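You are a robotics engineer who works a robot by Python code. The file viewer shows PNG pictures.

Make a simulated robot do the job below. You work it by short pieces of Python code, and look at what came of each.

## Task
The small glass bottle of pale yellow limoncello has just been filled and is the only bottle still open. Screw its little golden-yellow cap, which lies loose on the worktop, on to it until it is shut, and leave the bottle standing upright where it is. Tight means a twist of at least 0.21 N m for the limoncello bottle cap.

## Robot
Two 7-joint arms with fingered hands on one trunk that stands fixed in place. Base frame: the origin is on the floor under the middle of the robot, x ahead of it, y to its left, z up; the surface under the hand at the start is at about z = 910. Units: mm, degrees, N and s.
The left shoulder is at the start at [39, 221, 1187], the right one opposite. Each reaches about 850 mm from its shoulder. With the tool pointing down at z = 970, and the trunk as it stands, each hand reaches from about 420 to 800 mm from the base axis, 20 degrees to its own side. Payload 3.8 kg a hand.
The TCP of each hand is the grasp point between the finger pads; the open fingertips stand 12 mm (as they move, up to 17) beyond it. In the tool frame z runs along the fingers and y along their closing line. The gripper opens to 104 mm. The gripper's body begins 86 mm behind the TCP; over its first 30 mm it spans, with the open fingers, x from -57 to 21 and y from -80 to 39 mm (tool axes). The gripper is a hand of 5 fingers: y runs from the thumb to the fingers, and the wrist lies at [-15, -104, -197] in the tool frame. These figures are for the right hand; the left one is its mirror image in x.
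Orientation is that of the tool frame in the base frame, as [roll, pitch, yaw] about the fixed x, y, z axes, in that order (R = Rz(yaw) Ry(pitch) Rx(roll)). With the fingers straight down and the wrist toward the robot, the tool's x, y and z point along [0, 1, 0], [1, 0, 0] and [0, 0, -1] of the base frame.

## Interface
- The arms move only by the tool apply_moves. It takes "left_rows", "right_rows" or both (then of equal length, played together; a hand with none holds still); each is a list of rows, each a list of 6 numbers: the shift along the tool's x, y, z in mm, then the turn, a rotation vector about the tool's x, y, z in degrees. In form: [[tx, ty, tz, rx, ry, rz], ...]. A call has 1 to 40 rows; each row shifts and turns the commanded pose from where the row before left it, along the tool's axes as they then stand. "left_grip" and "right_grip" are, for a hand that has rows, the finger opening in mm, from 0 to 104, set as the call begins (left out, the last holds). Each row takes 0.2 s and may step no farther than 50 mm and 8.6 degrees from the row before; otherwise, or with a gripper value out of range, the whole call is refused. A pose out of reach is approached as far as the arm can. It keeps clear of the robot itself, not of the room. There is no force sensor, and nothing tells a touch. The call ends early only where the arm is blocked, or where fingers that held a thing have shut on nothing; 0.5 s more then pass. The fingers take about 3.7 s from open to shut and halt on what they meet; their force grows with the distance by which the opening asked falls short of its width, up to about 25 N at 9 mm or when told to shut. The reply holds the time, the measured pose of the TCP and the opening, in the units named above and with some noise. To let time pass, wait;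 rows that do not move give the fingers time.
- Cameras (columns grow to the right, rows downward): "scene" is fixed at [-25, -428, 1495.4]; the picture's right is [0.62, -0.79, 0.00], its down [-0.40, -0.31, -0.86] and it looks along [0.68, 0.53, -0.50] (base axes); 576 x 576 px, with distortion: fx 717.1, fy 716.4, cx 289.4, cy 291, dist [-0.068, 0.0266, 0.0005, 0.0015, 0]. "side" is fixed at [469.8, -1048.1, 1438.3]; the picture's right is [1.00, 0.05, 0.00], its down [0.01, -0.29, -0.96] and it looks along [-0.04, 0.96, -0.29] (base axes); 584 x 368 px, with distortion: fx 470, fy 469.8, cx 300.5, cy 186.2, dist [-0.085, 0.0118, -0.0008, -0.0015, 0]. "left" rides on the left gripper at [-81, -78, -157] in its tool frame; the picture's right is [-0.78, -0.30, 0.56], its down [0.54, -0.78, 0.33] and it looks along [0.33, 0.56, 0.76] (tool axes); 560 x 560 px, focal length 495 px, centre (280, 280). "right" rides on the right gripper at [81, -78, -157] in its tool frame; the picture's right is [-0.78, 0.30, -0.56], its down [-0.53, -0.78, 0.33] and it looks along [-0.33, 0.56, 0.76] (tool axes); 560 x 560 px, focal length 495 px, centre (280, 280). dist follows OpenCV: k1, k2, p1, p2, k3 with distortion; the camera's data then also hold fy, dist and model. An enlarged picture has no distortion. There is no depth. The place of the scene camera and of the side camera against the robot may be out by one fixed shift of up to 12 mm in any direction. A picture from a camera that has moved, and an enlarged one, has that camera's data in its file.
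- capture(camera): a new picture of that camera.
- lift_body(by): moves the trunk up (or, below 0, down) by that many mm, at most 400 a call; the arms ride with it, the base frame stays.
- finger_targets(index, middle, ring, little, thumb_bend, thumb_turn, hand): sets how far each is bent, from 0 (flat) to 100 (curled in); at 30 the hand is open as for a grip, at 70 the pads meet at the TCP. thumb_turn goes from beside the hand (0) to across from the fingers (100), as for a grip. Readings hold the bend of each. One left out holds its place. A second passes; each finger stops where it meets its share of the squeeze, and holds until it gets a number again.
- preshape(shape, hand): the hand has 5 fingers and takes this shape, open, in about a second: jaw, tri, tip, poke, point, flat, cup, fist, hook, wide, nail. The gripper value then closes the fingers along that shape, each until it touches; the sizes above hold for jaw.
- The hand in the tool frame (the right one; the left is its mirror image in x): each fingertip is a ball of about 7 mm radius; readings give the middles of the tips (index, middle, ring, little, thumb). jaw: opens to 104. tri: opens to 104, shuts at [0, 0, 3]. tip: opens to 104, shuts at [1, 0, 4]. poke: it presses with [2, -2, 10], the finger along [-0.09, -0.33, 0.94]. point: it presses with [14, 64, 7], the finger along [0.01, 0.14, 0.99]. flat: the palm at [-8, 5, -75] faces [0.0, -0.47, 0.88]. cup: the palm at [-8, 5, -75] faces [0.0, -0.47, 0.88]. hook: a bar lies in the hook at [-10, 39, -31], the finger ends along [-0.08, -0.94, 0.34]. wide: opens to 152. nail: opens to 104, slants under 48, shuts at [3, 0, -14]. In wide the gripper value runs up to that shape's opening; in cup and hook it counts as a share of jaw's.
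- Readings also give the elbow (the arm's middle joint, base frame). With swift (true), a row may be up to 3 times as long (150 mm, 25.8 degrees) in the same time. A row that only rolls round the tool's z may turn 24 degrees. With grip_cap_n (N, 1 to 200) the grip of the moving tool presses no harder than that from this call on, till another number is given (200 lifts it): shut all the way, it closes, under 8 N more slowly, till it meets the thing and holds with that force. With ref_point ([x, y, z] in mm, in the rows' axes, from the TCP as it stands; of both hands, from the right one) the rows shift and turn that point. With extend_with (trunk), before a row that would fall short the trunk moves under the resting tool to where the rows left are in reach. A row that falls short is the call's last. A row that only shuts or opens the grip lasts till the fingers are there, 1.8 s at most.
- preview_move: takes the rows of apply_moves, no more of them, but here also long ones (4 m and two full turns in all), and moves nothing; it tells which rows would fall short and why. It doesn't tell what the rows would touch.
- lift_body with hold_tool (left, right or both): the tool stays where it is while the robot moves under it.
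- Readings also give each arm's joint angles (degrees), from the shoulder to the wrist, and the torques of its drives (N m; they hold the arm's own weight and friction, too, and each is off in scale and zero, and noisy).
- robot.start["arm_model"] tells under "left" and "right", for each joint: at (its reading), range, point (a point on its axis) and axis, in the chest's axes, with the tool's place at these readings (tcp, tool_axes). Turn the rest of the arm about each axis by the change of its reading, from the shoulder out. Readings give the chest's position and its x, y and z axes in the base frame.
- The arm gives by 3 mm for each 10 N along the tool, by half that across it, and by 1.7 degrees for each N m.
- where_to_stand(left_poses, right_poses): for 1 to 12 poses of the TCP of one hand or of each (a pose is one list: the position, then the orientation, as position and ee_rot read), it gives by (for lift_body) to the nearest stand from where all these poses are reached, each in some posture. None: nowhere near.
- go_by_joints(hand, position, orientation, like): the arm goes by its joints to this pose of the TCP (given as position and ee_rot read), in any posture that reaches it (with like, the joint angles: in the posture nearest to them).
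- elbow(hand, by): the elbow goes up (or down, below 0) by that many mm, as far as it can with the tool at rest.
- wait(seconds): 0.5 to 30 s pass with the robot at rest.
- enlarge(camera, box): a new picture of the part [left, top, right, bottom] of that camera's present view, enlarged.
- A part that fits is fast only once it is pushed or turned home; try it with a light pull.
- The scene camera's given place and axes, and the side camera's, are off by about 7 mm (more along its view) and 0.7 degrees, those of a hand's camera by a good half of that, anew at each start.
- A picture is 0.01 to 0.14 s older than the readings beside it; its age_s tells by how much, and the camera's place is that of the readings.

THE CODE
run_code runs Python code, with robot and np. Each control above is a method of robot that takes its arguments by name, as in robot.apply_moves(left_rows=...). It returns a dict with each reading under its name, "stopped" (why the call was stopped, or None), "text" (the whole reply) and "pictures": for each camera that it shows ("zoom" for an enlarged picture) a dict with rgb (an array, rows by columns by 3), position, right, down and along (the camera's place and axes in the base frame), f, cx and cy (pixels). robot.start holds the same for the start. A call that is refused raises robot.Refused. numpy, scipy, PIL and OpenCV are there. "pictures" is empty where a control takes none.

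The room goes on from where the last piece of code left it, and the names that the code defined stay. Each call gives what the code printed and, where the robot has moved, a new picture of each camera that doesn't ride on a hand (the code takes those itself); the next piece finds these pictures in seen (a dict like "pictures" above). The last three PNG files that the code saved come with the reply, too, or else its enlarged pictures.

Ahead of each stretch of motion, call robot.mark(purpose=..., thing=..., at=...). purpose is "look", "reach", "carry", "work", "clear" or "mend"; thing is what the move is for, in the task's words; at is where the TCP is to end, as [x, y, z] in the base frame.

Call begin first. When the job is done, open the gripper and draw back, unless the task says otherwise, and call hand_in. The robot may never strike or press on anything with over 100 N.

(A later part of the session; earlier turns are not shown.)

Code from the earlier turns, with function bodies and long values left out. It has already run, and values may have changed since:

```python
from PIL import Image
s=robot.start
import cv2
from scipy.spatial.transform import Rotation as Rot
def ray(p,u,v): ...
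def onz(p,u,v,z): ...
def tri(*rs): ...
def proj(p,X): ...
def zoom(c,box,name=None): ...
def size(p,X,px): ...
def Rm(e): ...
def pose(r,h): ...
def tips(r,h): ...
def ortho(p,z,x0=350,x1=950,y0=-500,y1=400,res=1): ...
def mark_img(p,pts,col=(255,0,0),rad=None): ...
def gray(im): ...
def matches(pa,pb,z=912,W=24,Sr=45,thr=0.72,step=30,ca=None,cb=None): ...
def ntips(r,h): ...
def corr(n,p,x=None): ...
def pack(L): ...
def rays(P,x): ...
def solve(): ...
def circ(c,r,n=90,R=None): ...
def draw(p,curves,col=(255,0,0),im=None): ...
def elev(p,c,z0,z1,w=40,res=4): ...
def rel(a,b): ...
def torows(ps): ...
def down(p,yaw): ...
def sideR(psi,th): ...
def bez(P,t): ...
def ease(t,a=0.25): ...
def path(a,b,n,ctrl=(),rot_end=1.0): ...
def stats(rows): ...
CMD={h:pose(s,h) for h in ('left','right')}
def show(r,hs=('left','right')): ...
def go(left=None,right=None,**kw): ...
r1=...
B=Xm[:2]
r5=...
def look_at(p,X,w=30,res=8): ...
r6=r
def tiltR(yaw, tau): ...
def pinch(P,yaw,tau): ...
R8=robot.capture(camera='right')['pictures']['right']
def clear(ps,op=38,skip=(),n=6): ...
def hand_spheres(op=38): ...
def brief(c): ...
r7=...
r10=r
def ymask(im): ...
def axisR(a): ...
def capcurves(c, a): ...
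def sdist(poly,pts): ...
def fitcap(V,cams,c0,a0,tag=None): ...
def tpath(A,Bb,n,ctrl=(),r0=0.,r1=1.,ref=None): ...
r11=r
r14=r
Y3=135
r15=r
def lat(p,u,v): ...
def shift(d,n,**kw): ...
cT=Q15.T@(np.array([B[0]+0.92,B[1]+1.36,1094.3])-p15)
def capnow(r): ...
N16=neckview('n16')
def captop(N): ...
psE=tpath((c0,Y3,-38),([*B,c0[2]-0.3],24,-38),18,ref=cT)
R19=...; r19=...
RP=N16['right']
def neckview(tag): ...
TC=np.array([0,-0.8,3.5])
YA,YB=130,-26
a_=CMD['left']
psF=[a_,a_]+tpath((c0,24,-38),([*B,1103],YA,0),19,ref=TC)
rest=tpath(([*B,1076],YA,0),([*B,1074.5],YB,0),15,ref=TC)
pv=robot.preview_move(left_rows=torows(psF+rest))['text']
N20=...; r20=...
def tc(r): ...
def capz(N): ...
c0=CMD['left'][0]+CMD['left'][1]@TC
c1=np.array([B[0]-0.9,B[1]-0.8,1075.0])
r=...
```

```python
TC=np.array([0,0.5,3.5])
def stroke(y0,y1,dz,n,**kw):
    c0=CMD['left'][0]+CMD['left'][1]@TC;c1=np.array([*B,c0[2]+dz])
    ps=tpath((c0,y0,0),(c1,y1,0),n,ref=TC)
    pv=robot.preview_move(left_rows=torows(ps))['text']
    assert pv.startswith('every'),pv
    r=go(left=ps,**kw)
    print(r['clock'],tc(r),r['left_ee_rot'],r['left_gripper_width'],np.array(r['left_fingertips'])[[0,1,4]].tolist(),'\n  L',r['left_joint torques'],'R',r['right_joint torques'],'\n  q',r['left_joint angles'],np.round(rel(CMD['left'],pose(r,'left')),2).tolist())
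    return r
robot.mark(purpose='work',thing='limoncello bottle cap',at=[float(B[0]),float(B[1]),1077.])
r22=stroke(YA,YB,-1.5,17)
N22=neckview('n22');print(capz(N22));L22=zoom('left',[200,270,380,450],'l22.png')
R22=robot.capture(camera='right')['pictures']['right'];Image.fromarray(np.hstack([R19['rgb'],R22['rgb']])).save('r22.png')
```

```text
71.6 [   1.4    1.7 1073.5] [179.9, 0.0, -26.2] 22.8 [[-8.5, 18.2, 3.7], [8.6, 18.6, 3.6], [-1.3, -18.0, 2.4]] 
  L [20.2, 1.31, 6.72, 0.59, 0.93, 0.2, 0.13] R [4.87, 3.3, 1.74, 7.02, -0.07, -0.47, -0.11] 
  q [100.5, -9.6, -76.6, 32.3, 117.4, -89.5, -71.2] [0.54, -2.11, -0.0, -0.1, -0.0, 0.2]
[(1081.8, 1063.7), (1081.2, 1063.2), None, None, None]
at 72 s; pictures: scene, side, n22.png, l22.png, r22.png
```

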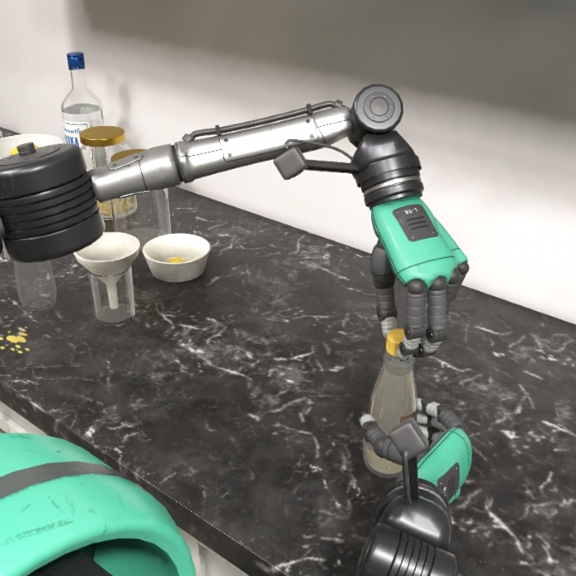

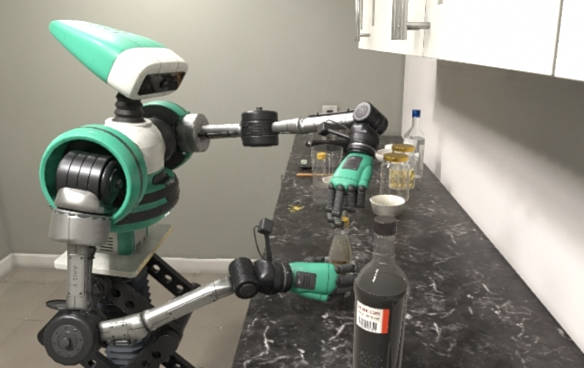

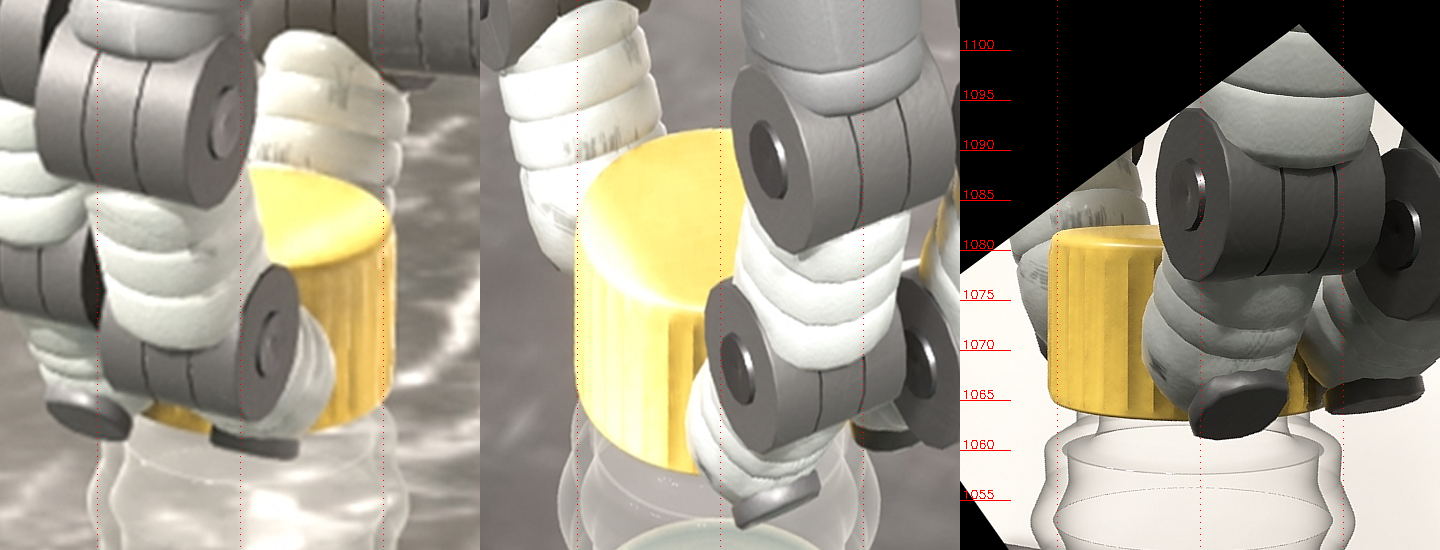

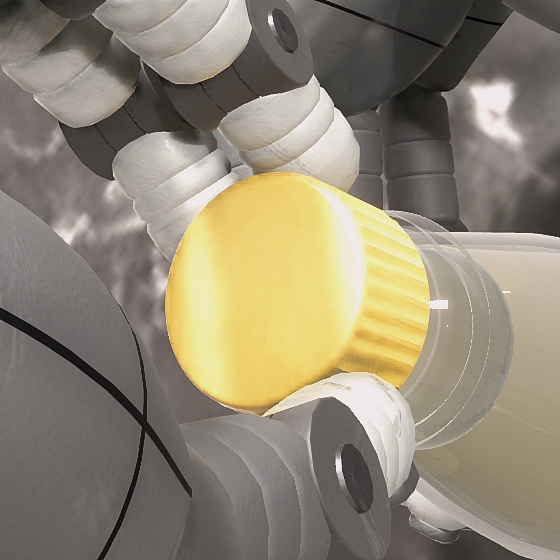

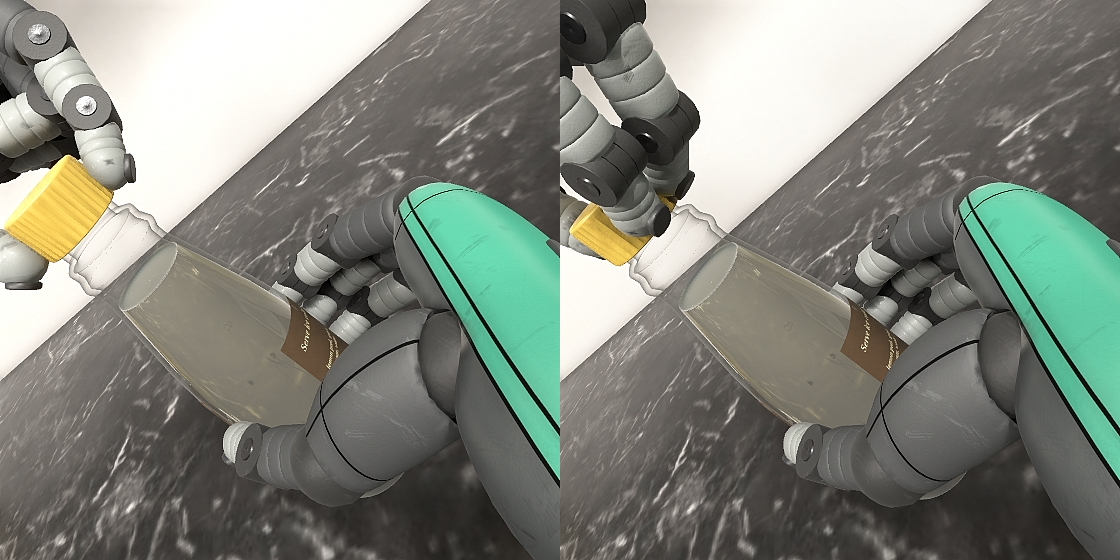

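```python
def regrip(y0,y1,z,n=13):
    a_=CMD['left'];c0=a_[0]+a_[1]@TC
    ps=[a_,a_]+tpath((c0,y0,0),([B[0]-1.0,B[1]-1.0,z],y1,0),n,ref=TC)
    pv=robot.preview_move(left_rows=torows(ps))['text'];assert pv.startswith('every'),pv
    r=go(left=ps,left_grip=44);print('open',tc(r),r['left_gripper_width'],r['left_joint torques'],r['right_joint torques']);return r
robot.mark(purpose='work',thing='limoncello bottle cap',at=[float(B[0]),float(B[1]),1076.5])
r23=regrip(YB,YA,1074.0)
N23=neckview('n23');print(capz(N23))
assert np.linalg.norm(tc(r23)[:2])<2.5
r24=robot.apply_moves(left_rows=[[0]*6],left_grip=12,grip_cap_n=24);r=r24;print(tc(r),r['left_gripper_width'],r['left_fingertips'],r['left_joint torques'],r['right_joint torques'])
def lz(): return zoom('left',[235,305,355,425])['rgb']
LZ=[lz()];N24=neckview('n24');print(capz(N24))
r25=stroke(YA,YA-85,-0.9,10)
LZ.append(lz());N25=neckview('n25');print(capz(N25))
Image.fromarray(np.vstack([N23['E'],N24['E']])).save('n24.png')
Image.fromarray(np.hstack(LZ)).save('lz.png')
```

```text
open [  -0.1    0.  1075.2] 43.8 [15.64, 3.18, 6.16, -2.64, -0.84, -0.24, 0.22] [5.49, 3.26, 1.8, 7.15, -0.03, -0.74, -0.07]
[(1081.9, 1063.2), (1080.8, 1062.7), None, None, None]
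[   0.4    0.1 1075.2] 18.6 [[-9.2, 16.4, 3.8], [9.6, 17.4, 4.2], [24.8, -6.4, -64.2], [37.0, -6.0, -70.1], [0.2, -18.0, 3.5]] [16.04, 2.61, 6.2, -3.14, -0.87, -0.24, 0.16] [5.32, 3.0, 1.74, 7.21, -0.07, -0.74, -0.08]
[(1081.7, 1063.4), (1082.3, 1062.8), None, None, (1067.2, 1063.6)]
81.4 [   0.3    1.  1074.8] [-180.0, 0.1, 45.2] 18.8 [[-8.7, 16.6, 3.8], [9.0, 15.9, 4.6], [-3.1, -18.2, 2.8]] 
  L [17.42, 1.04, 10.27, -1.2, -0.52, 0.8, 0.09] R [4.84, 3.71, 1.85, 7.18, 0.07, -0.57, -0.07] 
  q [103.8, 10.8, -85.4, 81.9, 79.5, -64.3, 30.1] [0.88, -0.48, -1.7, -0.0, -0.1, -0.2]
[(1080.5, 1063.0), (1081.8, 1062.4), (1081.7, 1062.3), (1080.5, 1062.5), (1080.6, 1063.2)]
at 81 s; pictures: scene, side, n25.png, n24.png, lz.png
```

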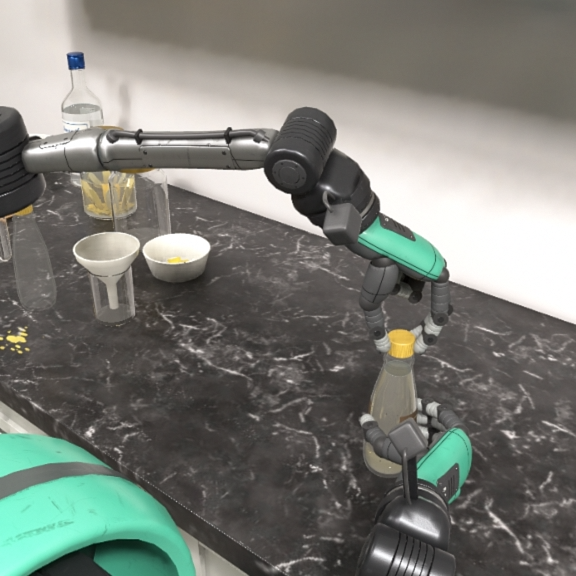

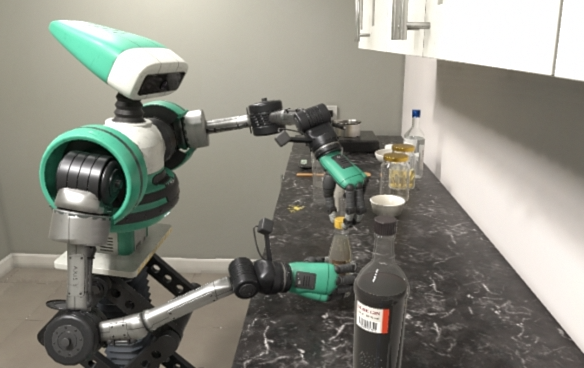

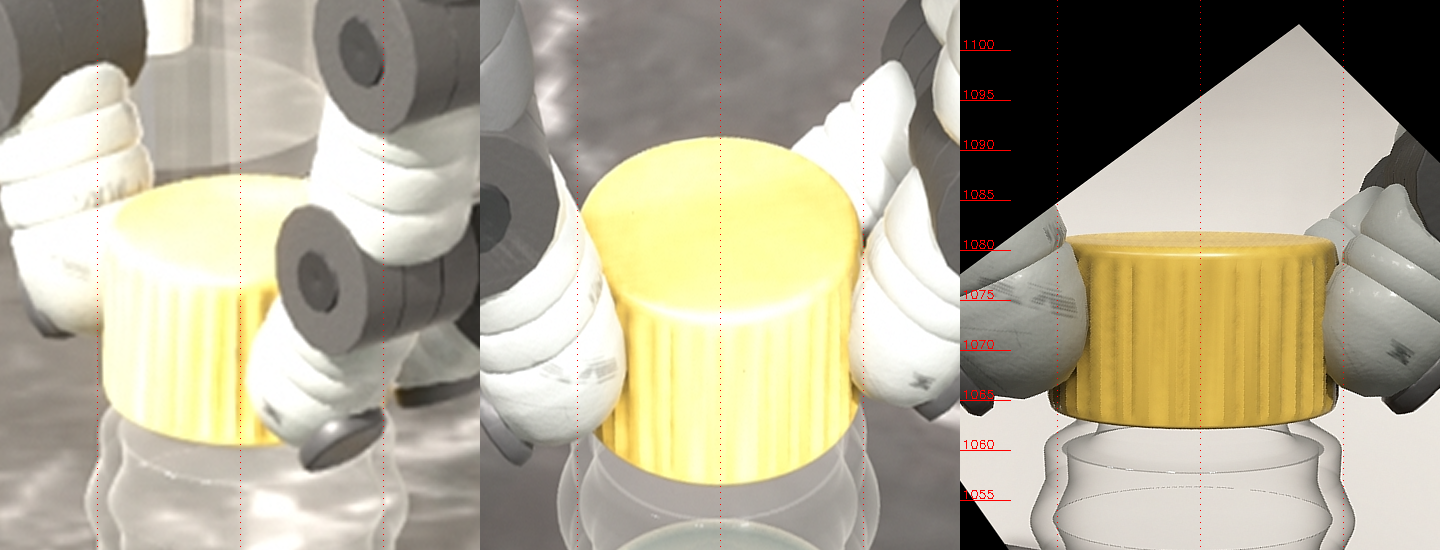

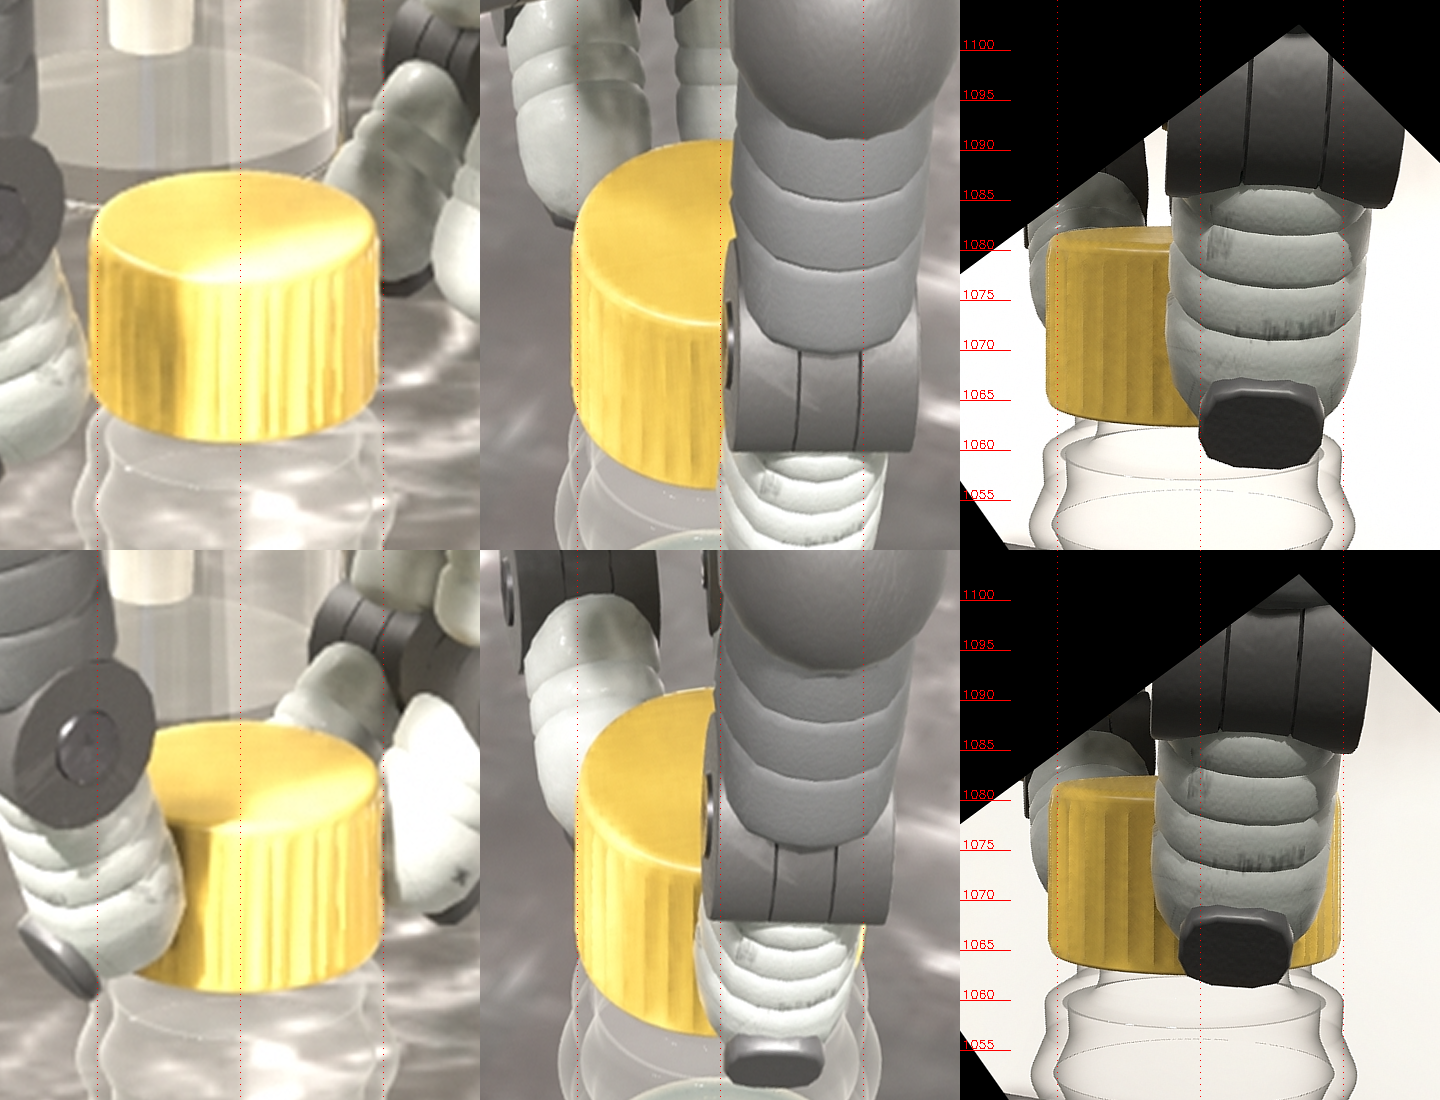

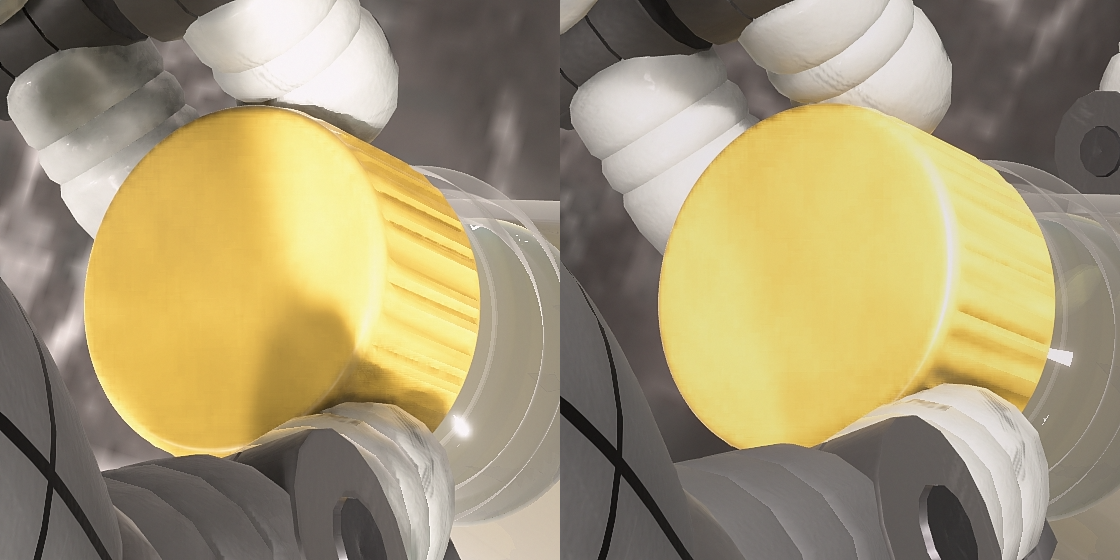

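```python
R25=robot.capture(camera='right')['pictures']['right'];Image.fromarray(np.hstack([R8['rgb'][230:470,170:410],R22['rgb'][230:470,170:410],R25['rgb'][230:470,170:410]])).resize((1440,480),Image.BICUBIC).save('r25.png')
pL=corr('left',zoom('left',[235,305,355,425]))
def toprect(rgb,uv,p=pL,res=12,w=15):
    c=onz(p,*uv,1082);a=np.arange(-w,w,1/res);A,Bb=np.meshgrid(a,-a)
    P=c+np.stack([A.ravel(),Bb.ravel(),0*A.ravel()],1);q=proj(p,P).astype(np.float32)
    return cv2.remap(rgb,q[:,0].reshape(A.shape),q[:,1].reshape(A.shape),cv2.INTER_LINEAR)
def hp(im,s1=1.5,s2=6):
    g=np.log(im.astype(np.float32)[...,1]+5);return cv2.GaussianBlur(g,(0,0),s1)-cv2.GaussianBlur(g,(0,0),s2)
TA,TB=hp(toprect(LZ[0],(234,282))),hp(toprect(LZ[1],(248,280)))
yy,xx=np.mgrid[:360,:360];mk=np.hypot(xx-180,yy-180)<12*11
sd=TB[mk].std();best=[]
for ang in np.arange(-30,120,2):
    Mx=cv2.getRotationMatrix2D((180,180),float(ang),1);W=cv2.warpAffine(np.clip(TA,-2*sd,2*sd),Mx,(360,360))*mk
    m=cv2.matchTemplate(np.clip(TB,-2*sd,2*sd)*mk,W[12:-12,12:-12].astype(np.float32),cv2.TM_CCOEFF_NORMED);best.append((round(float(m.max()),2),int(ang)))
print(sorted(best)[::-1][:8]);print([b[0] for b in best])
Image.fromarray(np.clip(128+np.hstack([TA,TB])/sd*40,0,255).astype(np.uint8)).resize((1440,720)).save('tex.png')
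Image.fromarray(np.vstack([N['E0'][190:500,1030:1360] for N in (N20,N22)]+[])).save('tmp.png')
Image.fromarray(np.hstack([N['E0'][190:540,1030:1200] for N in (N20,N22,N23,N24,N25)])).resize((1700,700),Image.BICUBIC).save('tmp.png')
```

```text
[(0.09, 76), (0.09, 74), (0.08, 118), (0.08, 116), (0.08, 78), (0.08, 72), (0.08, 48), (0.08, 42)]
[0.06, 0.04, 0.03, 0.03, 0.01, 0.01, 0.01, 0.01, 0.0, -0.0, 0.02, 0.0, 0.02, 0.03, 0.04, 0.05, 0.06, 0.06, 0.05, 0.04, 0.06, 0.08, 0.06, 0.03, 0.04, 0.05, 0.05, 0.05, 0.04, 0.05, 0.05, 0.05, 0.05, 0.05, 0.06, 0.07, 0.08, 0.07, 0.07, 0.08, 0.06, 0.05, 0.03, 0.02, 0.04, 0.06, 0.06, 0.06, 0.06, 0.07, 0.07, 0.08, 0.09, 0.09, 0.08, 0.07, 0.07, 0.05, 0.04, 0.06, 0.05, 0.03, 0.04, 0.04, 0.04, 0.03, 0.02, 0.03, 0.04, 0.05, 0.06, 0.07, 0.07, 0.08, 0.08]
at 81 s; pictures: r25.png, tex.png, tmp.png
```

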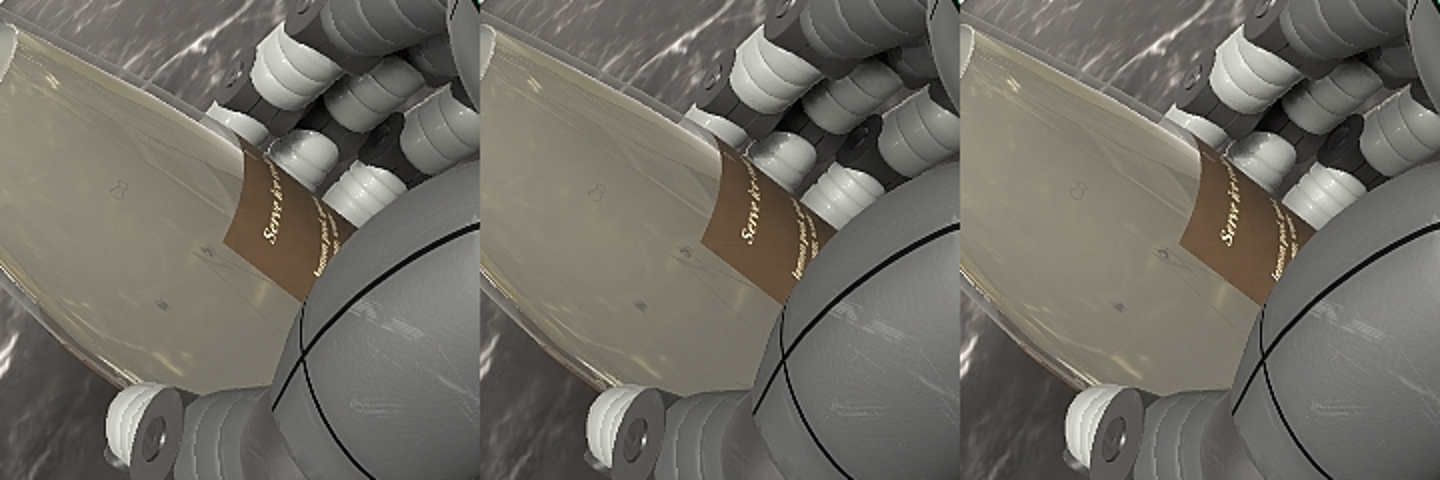

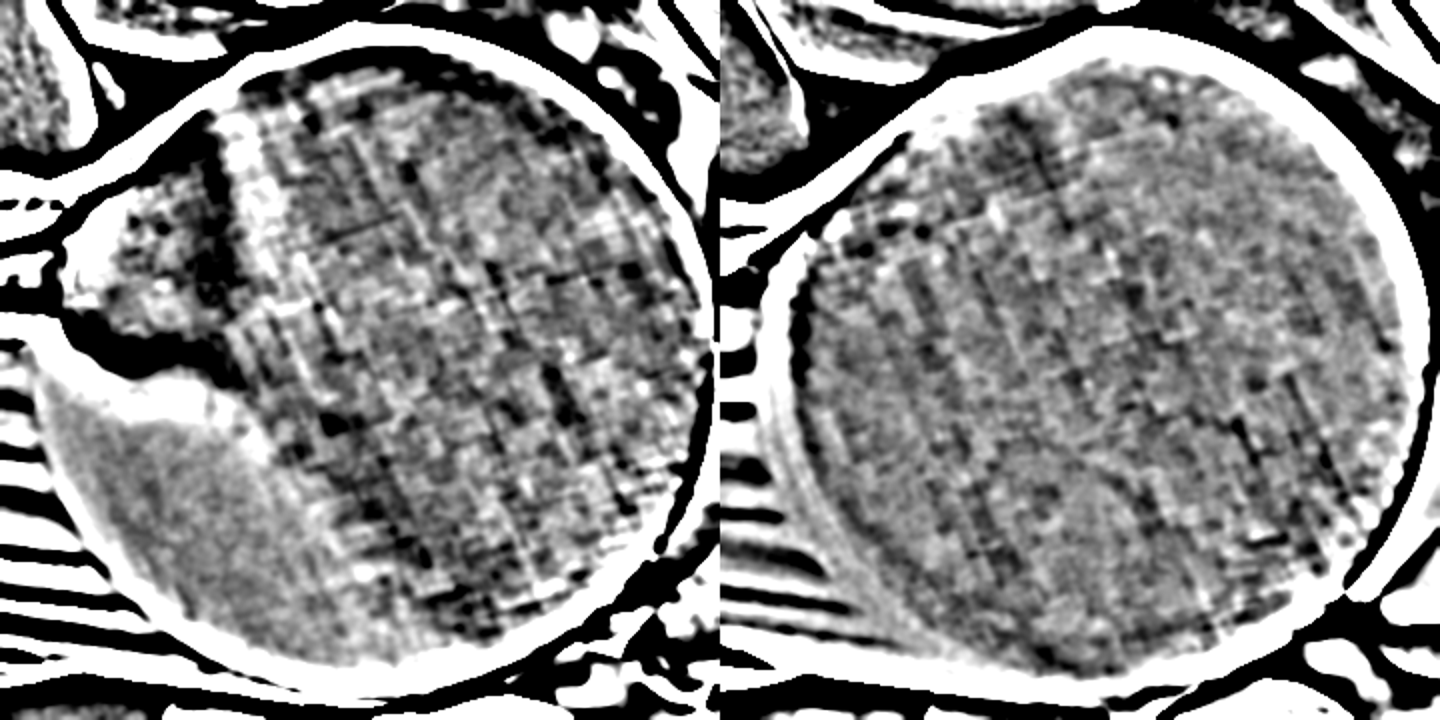

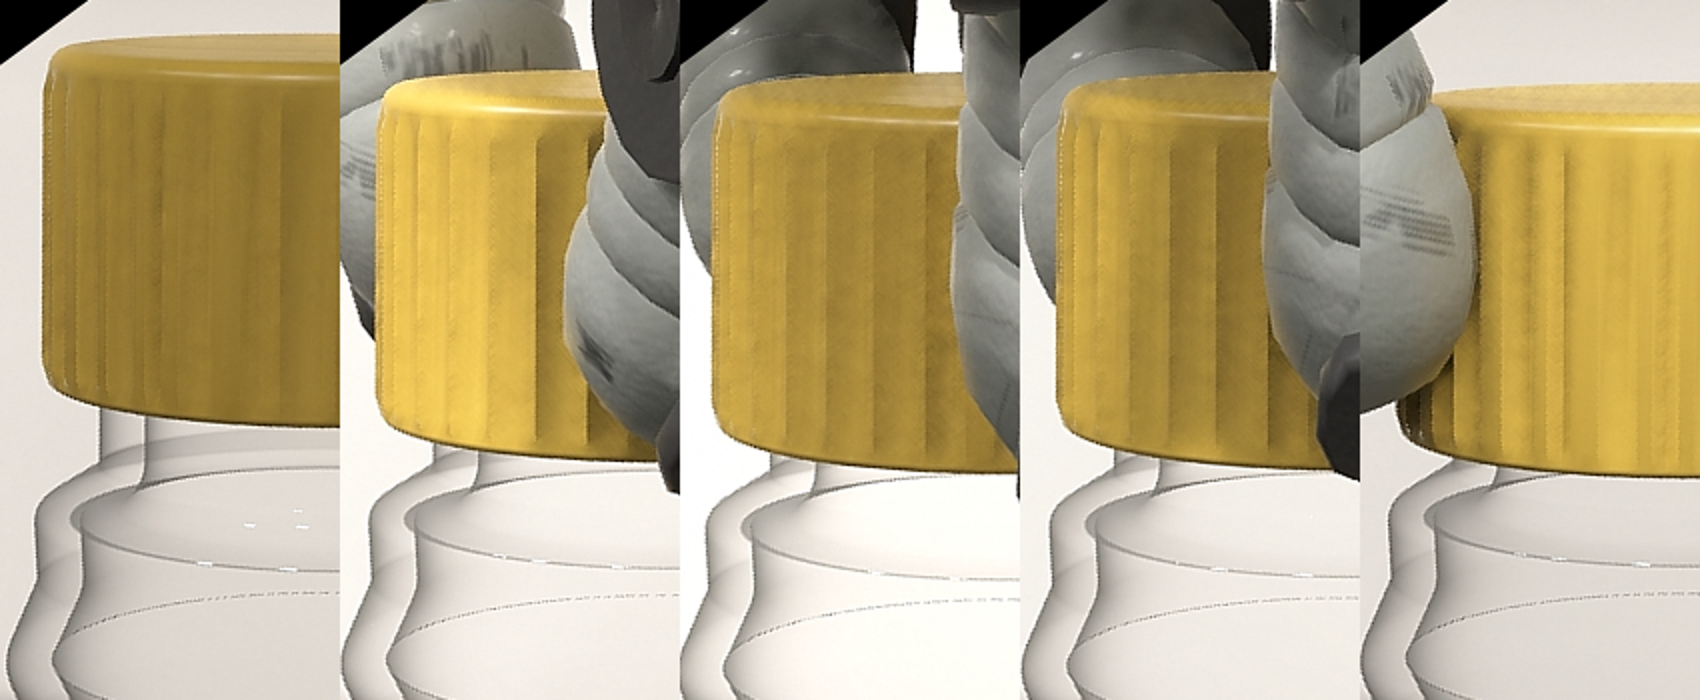

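```python
def gap(N,cols=(200,225)):
    E=N['E0'][:,960:].astype(float);o=[]
    for x in range(*cols,5):
        b=E[:,x:x+5,2].mean(1);k=380+np.argmax(np.diff(b[380:445]));w=np.diff(b)[k-2:k+3].clip(0);e=(w*np.arange(k-2,k+3)).sum()/w.sum()
        g=E[:,x:x+5,1].mean(1);seg=np.abs(g[464:484]-cv2.medianBlur(g.astype(np.uint8).reshape(-1,1),9).ravel()[464:484])**2
        o.append((seg*np.arange(464,484)).sum()/seg.sum()-e)
    return round(float(np.median(o)),2)
print([gap(N,(170,195)) for N in (N20,N23,N24,N25)],gap(N25))
r26=stroke(45,20,-0.2,4)
N26=neckview('n26');LZ.append(lz());print(gap(N26,(170,195)),gap(N26))
Image.fromarray(np.hstack([N['E0'][190:540,1020:1380] for N in (N25,N26)])).resize((1440,700),Image.BICUBIC).save('tmp.png')
Image.fromarray(np.hstack(LZ[-2:])).save('lz.png')
R26=robot.capture(camera='right')['pictures']['right'];Image.fromarray(np.hstack([R['rgb'][230:470,170:410] for R in (R25,R26)])).resize((960,480),Image.BICUBIC).save('r26.png')
```

```text
[71.6, 52.88, 53.1, 43.97] 44.35
82.6 [   0.     0.4 1074.6] [-180.0, 0.0, 20.1] 18.6 [[-8.7, 16.6, 3.8], [9.0, 15.9, 4.6], [-4.9, -17.7, 2.4]] 
  L [18.51, 0.12, 9.88, 0.07, 0.02, 0.83, -0.02] R [5.08, 3.0, 2.05, 7.21, -0.07, -0.59, -0.07] 
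  q [98.2, 9.5, -78.4, 73.3, 92.8, -65.4, -6.2] [0.15, -0.41, -1.7, 0.0, -0.0, -0.1]
42.63 42.94
at 83 s; pictures: scene, side, tmp.png, lz.png, r26.png
```

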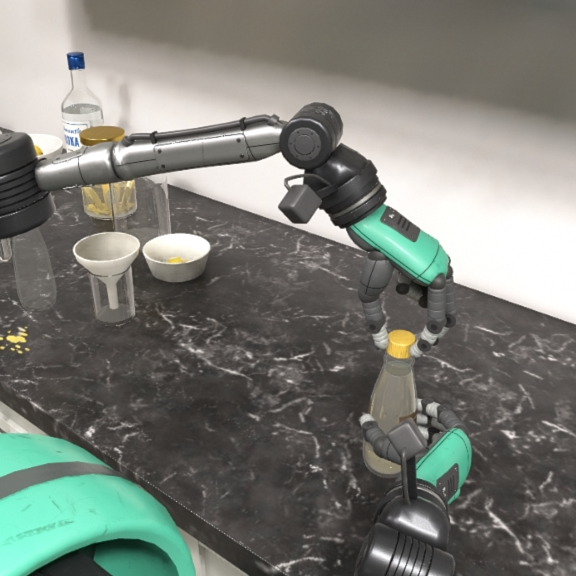

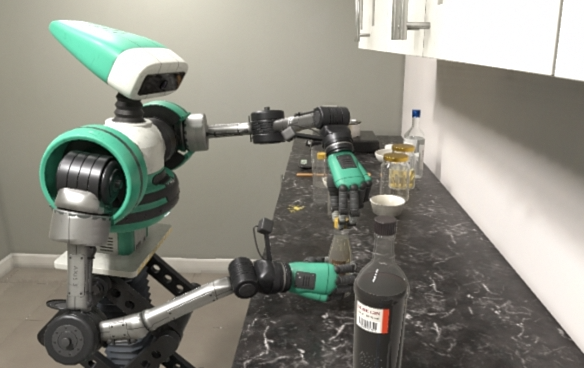

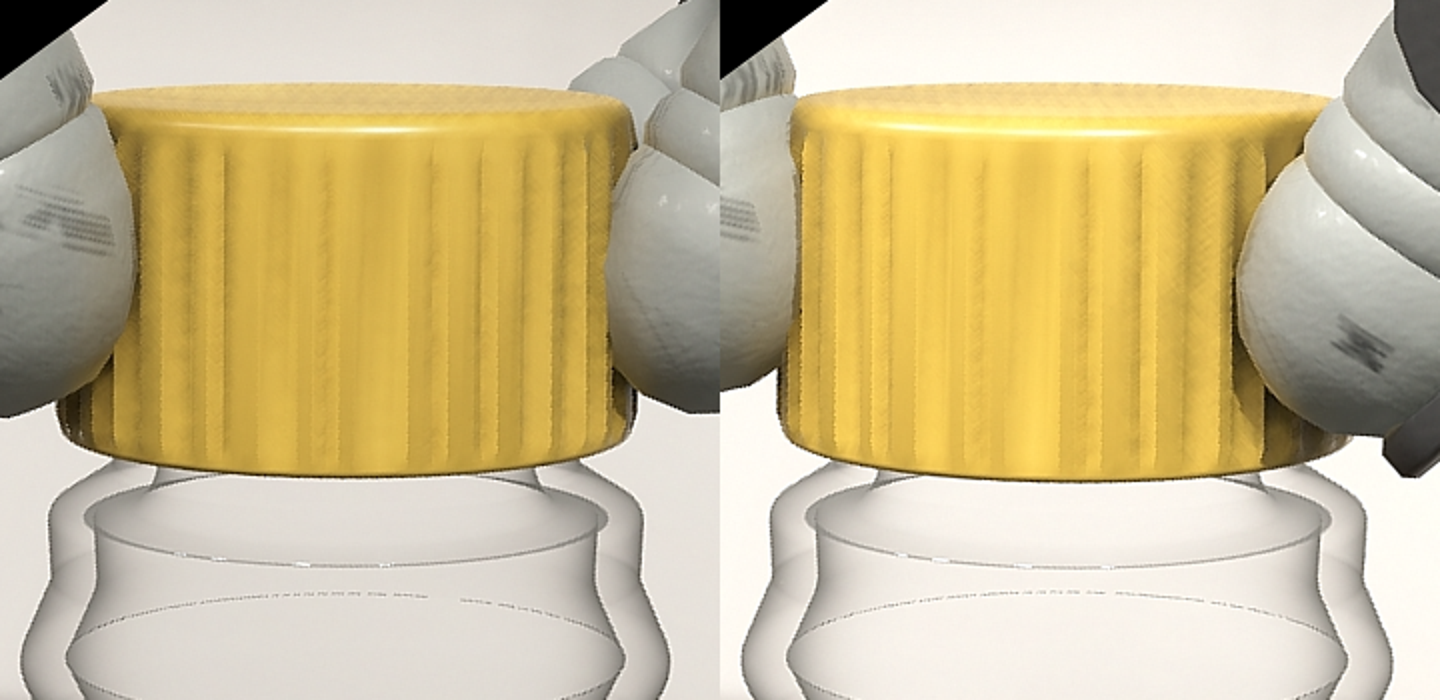

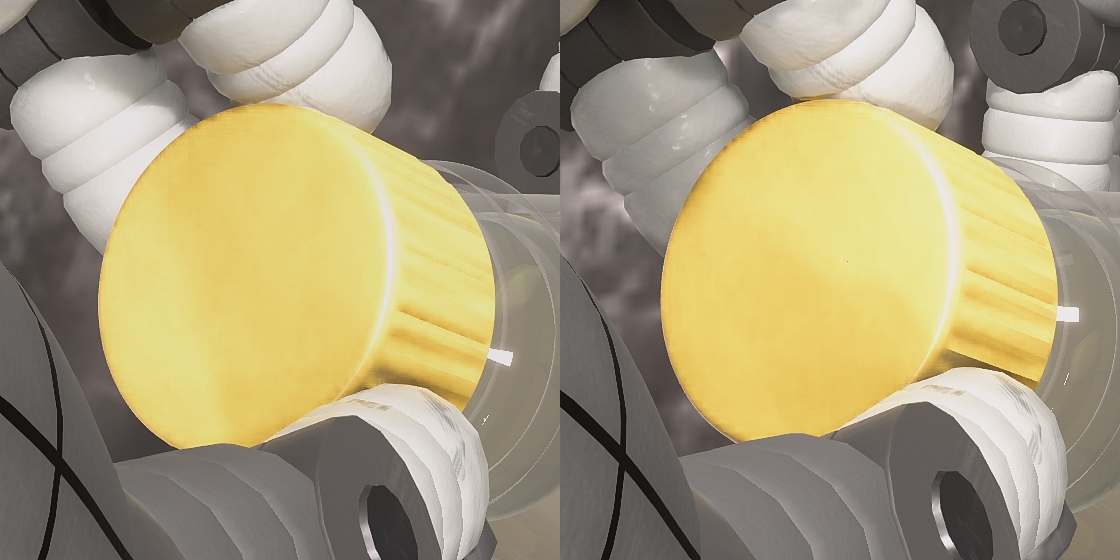

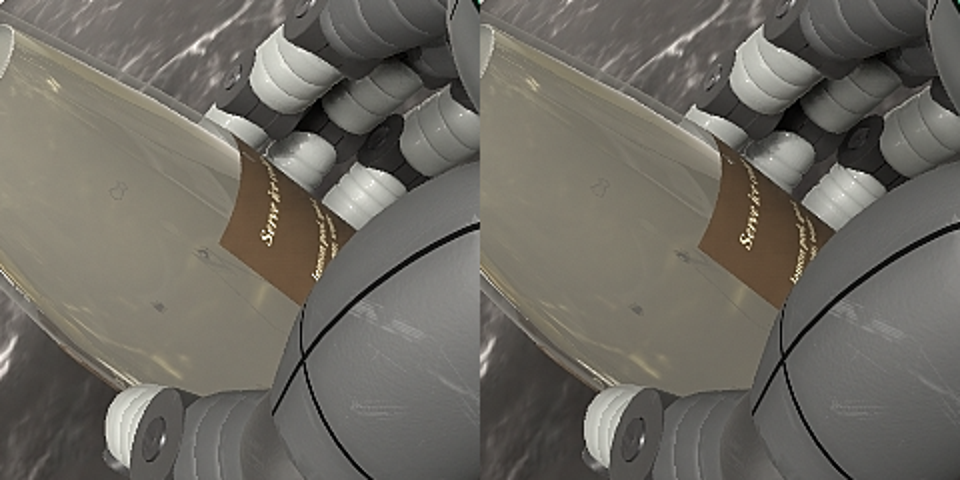

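```python
r27=stroke(20,-5,0,5,left_grip=0,grip_cap_n=200)
N27=neckview('n27');LZ.append(lz());print(gap(N27,(170,195)),gap(N27))
Image.fromarray(np.hstack([N['E0'][190:540,1020:1380] for N in (N26,N27)])).resize((1440,700),Image.BICUBIC).save('tmp.png')
Image.fromarray(np.hstack(LZ[-2:])).save('lz.png')
R27=robot.capture(camera='right')['pictures']['right'];Image.fromarray(np.hstack([R['rgb'][230:470,170:410] for R in (R26,R27)])).resize((960,480),Image.BICUBIC).save('r26.png')
print(r27['left_bend'],r27['right_fingertips'])
```

```text
84.0 [   1.6    0.5 1074. ] [179.7, -0.2, -4.2] 17.3 [[-8.4, 17.2, 5.8], [8.9, 15.1, 4.2], [-3.3, -16.6, 2.7]] 
  L [18.62, -0.04, 8.66, 1.68, 0.92, 0.02, -0.1] R [5.21, 2.96, 2.0, 6.88, 0.04, -0.59, -0.08] 
  q [95.9, 2.8, -72.8, 58.0, 104.4, -75.6, -40.3] [1.54, -0.65, -1.1, -0.3, 0.2, -0.8]
41.31 41.63
[61.0, 64.0, 100.0, 100.0, 62.0, 100.0] [[4.7, 25.5, 3.7], [-10.8, 26.9, 2.7], [-28.0, 27.9, 0.6], [-42.2, 22.0, -11.9], [-0.4, -33.8, 2.9]]
at 84 s; pictures: scene, side, tmp.png, lz.png, r26.png
```

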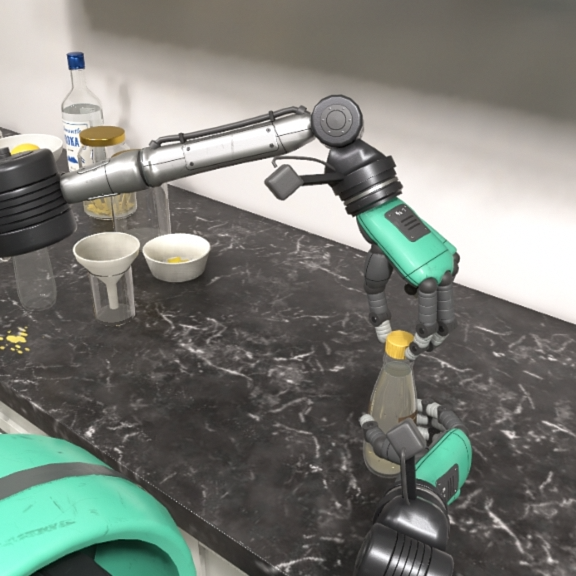

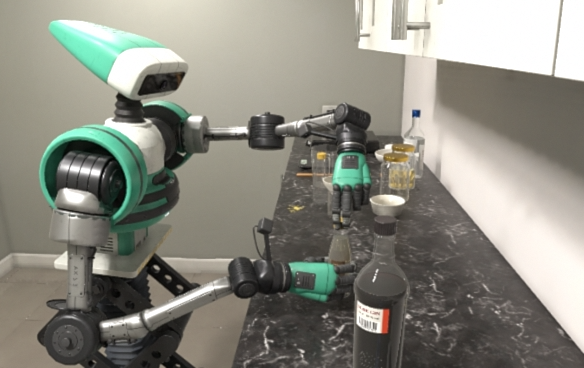

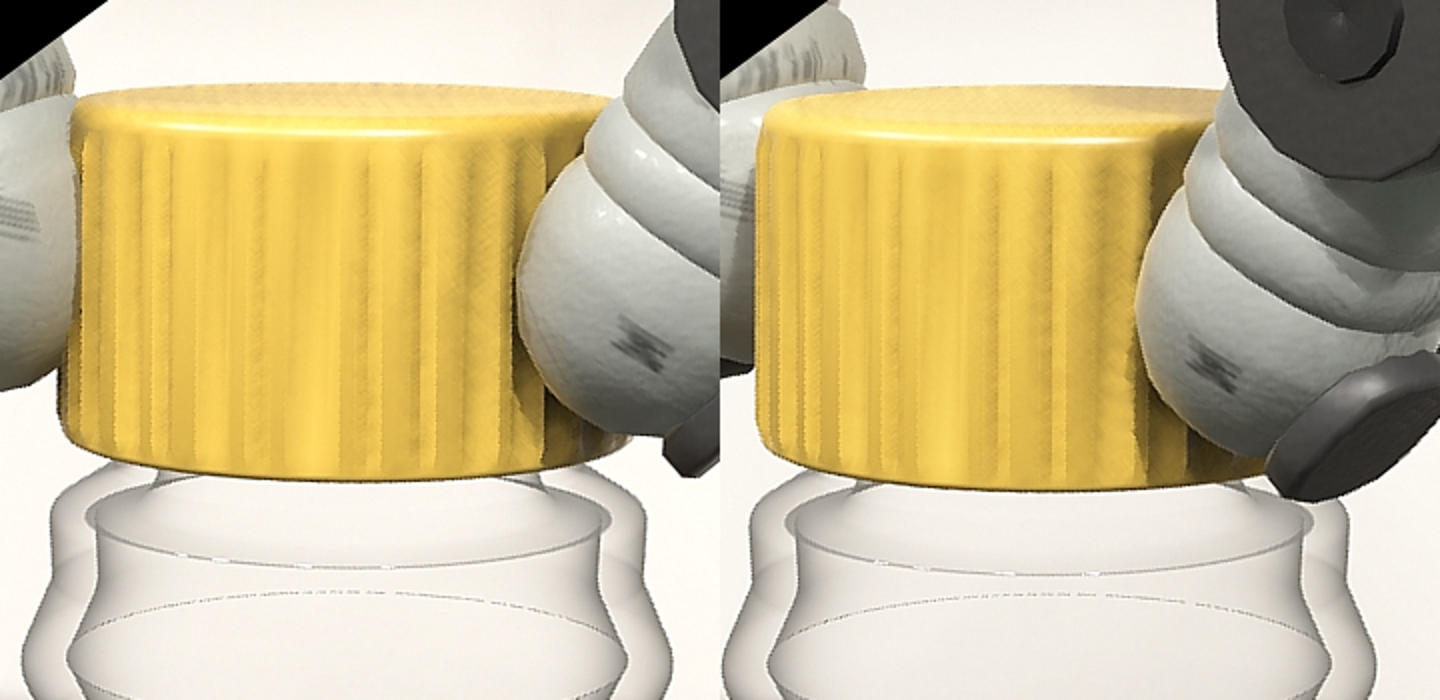

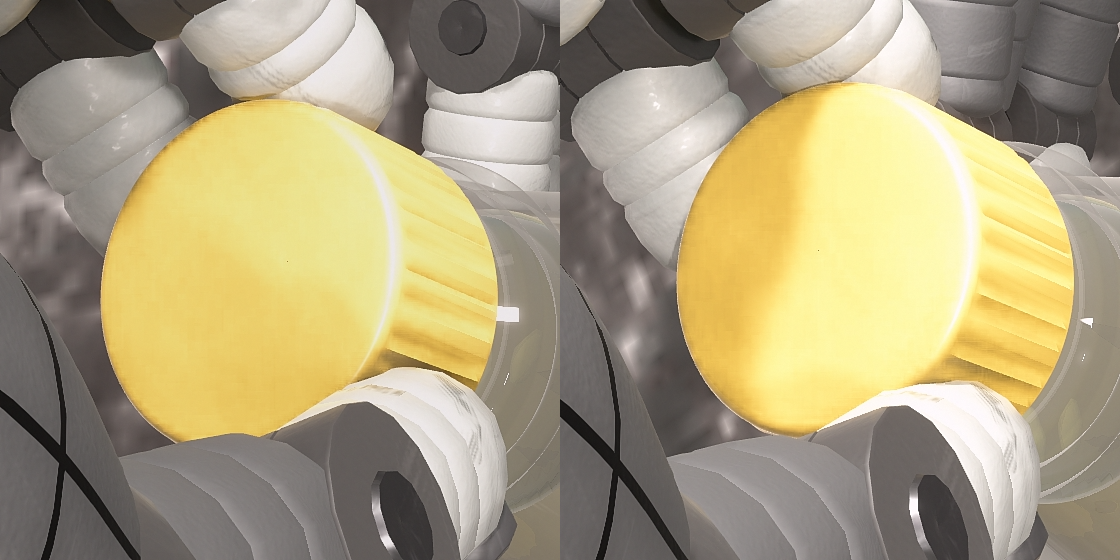

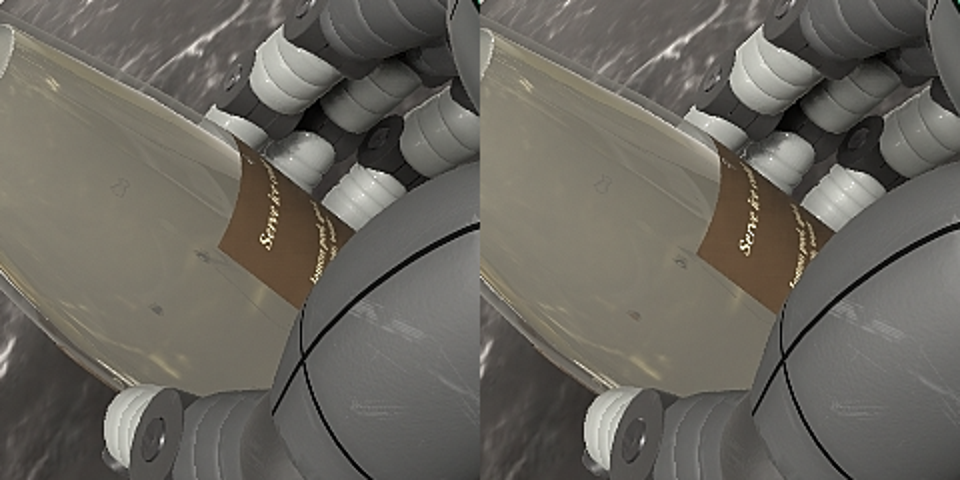

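```python
def fk(h,r):
    m=s['arm_model'][h];q=np.array(r[h+'_joint angles'])-m['at'];P=np.array(m['point'],float);Ax=np.array(m['axis'],float);t=np.array(m['tcp'],float);T=np.array(m['tool_axes'],float).T
    for i in range(7):
        R=Rot.from_rotvec(Ax[i]/np.linalg.norm(Ax[i])*np.radians(q[i])).as_matrix()
        P[i+1:]=P[i]+(P[i+1:]-P[i])@R.T;Ax[i+1:]=Ax[i+1:]@R.T;t=P[i]+R@(t-P[i]);T=R@T
    C=np.array(r['chest axes']).T;o=np.array(r['chest position'])
    return (o+P@C.T)/1000,Ax@C.T,(o+C@t)/1000,C@T
def greg(r):
    P,Ax,t,T=fk('left',r);up=np.array([0,0,1.]);cols=[]
    for pt,last in ((P[3],3),(P[5],5)):
        cols.append([Ax[i]@np.cross(pt-P[i],up) if i<last else 0 for i in range(7)])
    for k in range(3): cols.append([Ax[i]@np.cross(T[:,k],up) for i in range(7)])
    return np.hstack([np.array(cols).T,np.eye(7)])
free=[s,r1,r5,r6,r7,r10,r11,r13,r14,r15,r20,r23]
sg=np.array([.5,.5,.3,.3,.08,.08,.05])
A_=np.vstack([greg(r)/sg[:,None] for r in free]);b_=np.concatenate([np.array(r['left_joint torques'])/sg for r in free])
th=np.linalg.lstsq(A_,b_,rcond=None)[0];rs=((A_@th-b_).reshape(-1,7)*sg).std(0);print(th.round(2).tolist(),rs.round(2).tolist())
def wrench(r):
    P,Ax,t,T=fk('left',r);c=t+T@TC/1000
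    J=np.array([[*np.cross(Ax[i],c-P[i]),*Ax[i]] for i in range(7)]);d=np.array(r['left_joint torques'])-greg(r)@th
    sg2=np.maximum(rs*1.2,0.05);A=np.vstack([J/sg2[:,None],np.diag(1/np.array([8,8,10,.1,.1,2]))]);w=np.linalg.lstsq(A,np.r_[d/sg2,np.zeros(6)],rcond=None)[0]
    return w.round(2).tolist(),round(float(np.sqrt(np.linalg.inv(A.T@A)[5,5])),2)
for n,r in dict(r19=r19,r22=r22,r24=r24,r25=r25,r26=r26,r27=r27).items(): print(n,wrench(r))
```

```text
[22.24, 20.84, 0.02, 0.78, 0.95, 1.1, -0.14, 0.85, -0.43, -0.07, 0.0, 0.18] [0.24, 0.3, 0.22, 0.23, 0.05, 0.06, 0.03]
r19 ([0.61, 0.53, -3.24, 0.01, 0.03, -0.1], 0.14)
r22 ([0.25, 1.01, 3.82, -0.02, 0.0, -0.08], 0.08)
r24 ([-0.05, -0.33, 0.7, 0.05, -0.02, 0.0], 0.08)
r25 ([0.01, 0.49, 1.78, -0.02, 0.0, -0.11], 0.08)
r26 ([-0.15, 0.68, 2.06, 0.02, -0.02, -0.23], 0.08)
r27 ([-2.19, 1.95, 1.93, -0.06, 0.02, -0.45], 0.08)
at 84 s; pictures: none, as the robot has not moved
```

```python
a_=CMD['left'];c0=a_[0]+a_[1]@TC
ps=[a_,a_,a_]+tpath((c0,-5,0),([480,30,1160],45,0),11,ctrl=[c0+[0,0,70]],ref=TC)
print(stats(torows(ps)),brief(clear(ps[5:],55,(),4)))
pv=robot.preview_move(left_rows=torows(ps))['text'];print(pv.split('\n')[0])
if pv.startswith('every'):
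    robot.mark(purpose='clear',thing='limoncello bottle cap',at=[float(v) for v in ps[-1][0]])
    r=go(left=ps,left_grip=100);show(r)
    N28=neckview('n28');print(gap(N28,(170,195)),gap(N28),capz(N28))
```

```text
(14, np.float64(32.7), np.float64(6.1)) ix/limn:9.6@0 th/limn:12.5@0 ixD/limn:17.5@0 thIP/limn:18.9@0
every row is in reach
clock 89.5 stopped None chest [-1.5, 0.8, 1190.7]
  left position [480.8, 31.0, 1165.8]
  left ee_rot [179.9, -0.3, 44.8]
  left gripper_width 96.3
  left bend [32.0, 32.0, 95.0, 96.0, 33.0, 97.0]
  left fingertips [[-9.9, 57.1, 2.6], [9.4, 56.4, 3.7], [25.2, -7.6, -55.8], [36.0, -9.4, -62.0], [0.4, -57.1, 1.5]]
  left joint angles [108.2, 40.2, -75.4, 103.7, 91.6, -74.9, 21.6]
  left joint torques [14.28, -0.91, 8.75, -2.2, -0.29, 0.69, 0.14]
  left elbow [273.7, 390.1, 1247.9]
  right position [519.8, -140.8, 980.5]
  right ee_rot [-179.2, -77.7, 59.5]
  right gripper_width 37.5
  right bend [56.0, 54.0, 54.0, 60.0, 55.0, 100.0]
  right fingertips [[5.8, 26.2, 4.4], [-11.6, 26.9, 4.3], [-26.8, 27.5, 0.2], [-42.2, 22.0, -11.9], [0.6, -32.8, 3.2]]
  right joint angles [-3.5, 21.1, -2.0, 123.6, -142.1, 32.4, -112.2]
  right joint torques [5.95, 3.16, 2.0, 7.63, 0.02, -1.01, -0.05]
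  right elbow [25.7, -324.2, 914.9]
41.22 41.41 [(1081.4, 1062.4), (1081.7, 1061.8), (1081.7, 1061.6), (1081.6, 1061.9), (1081.2, 1062.7)]
at 90 s; pictures: scene, side, n28.png
```

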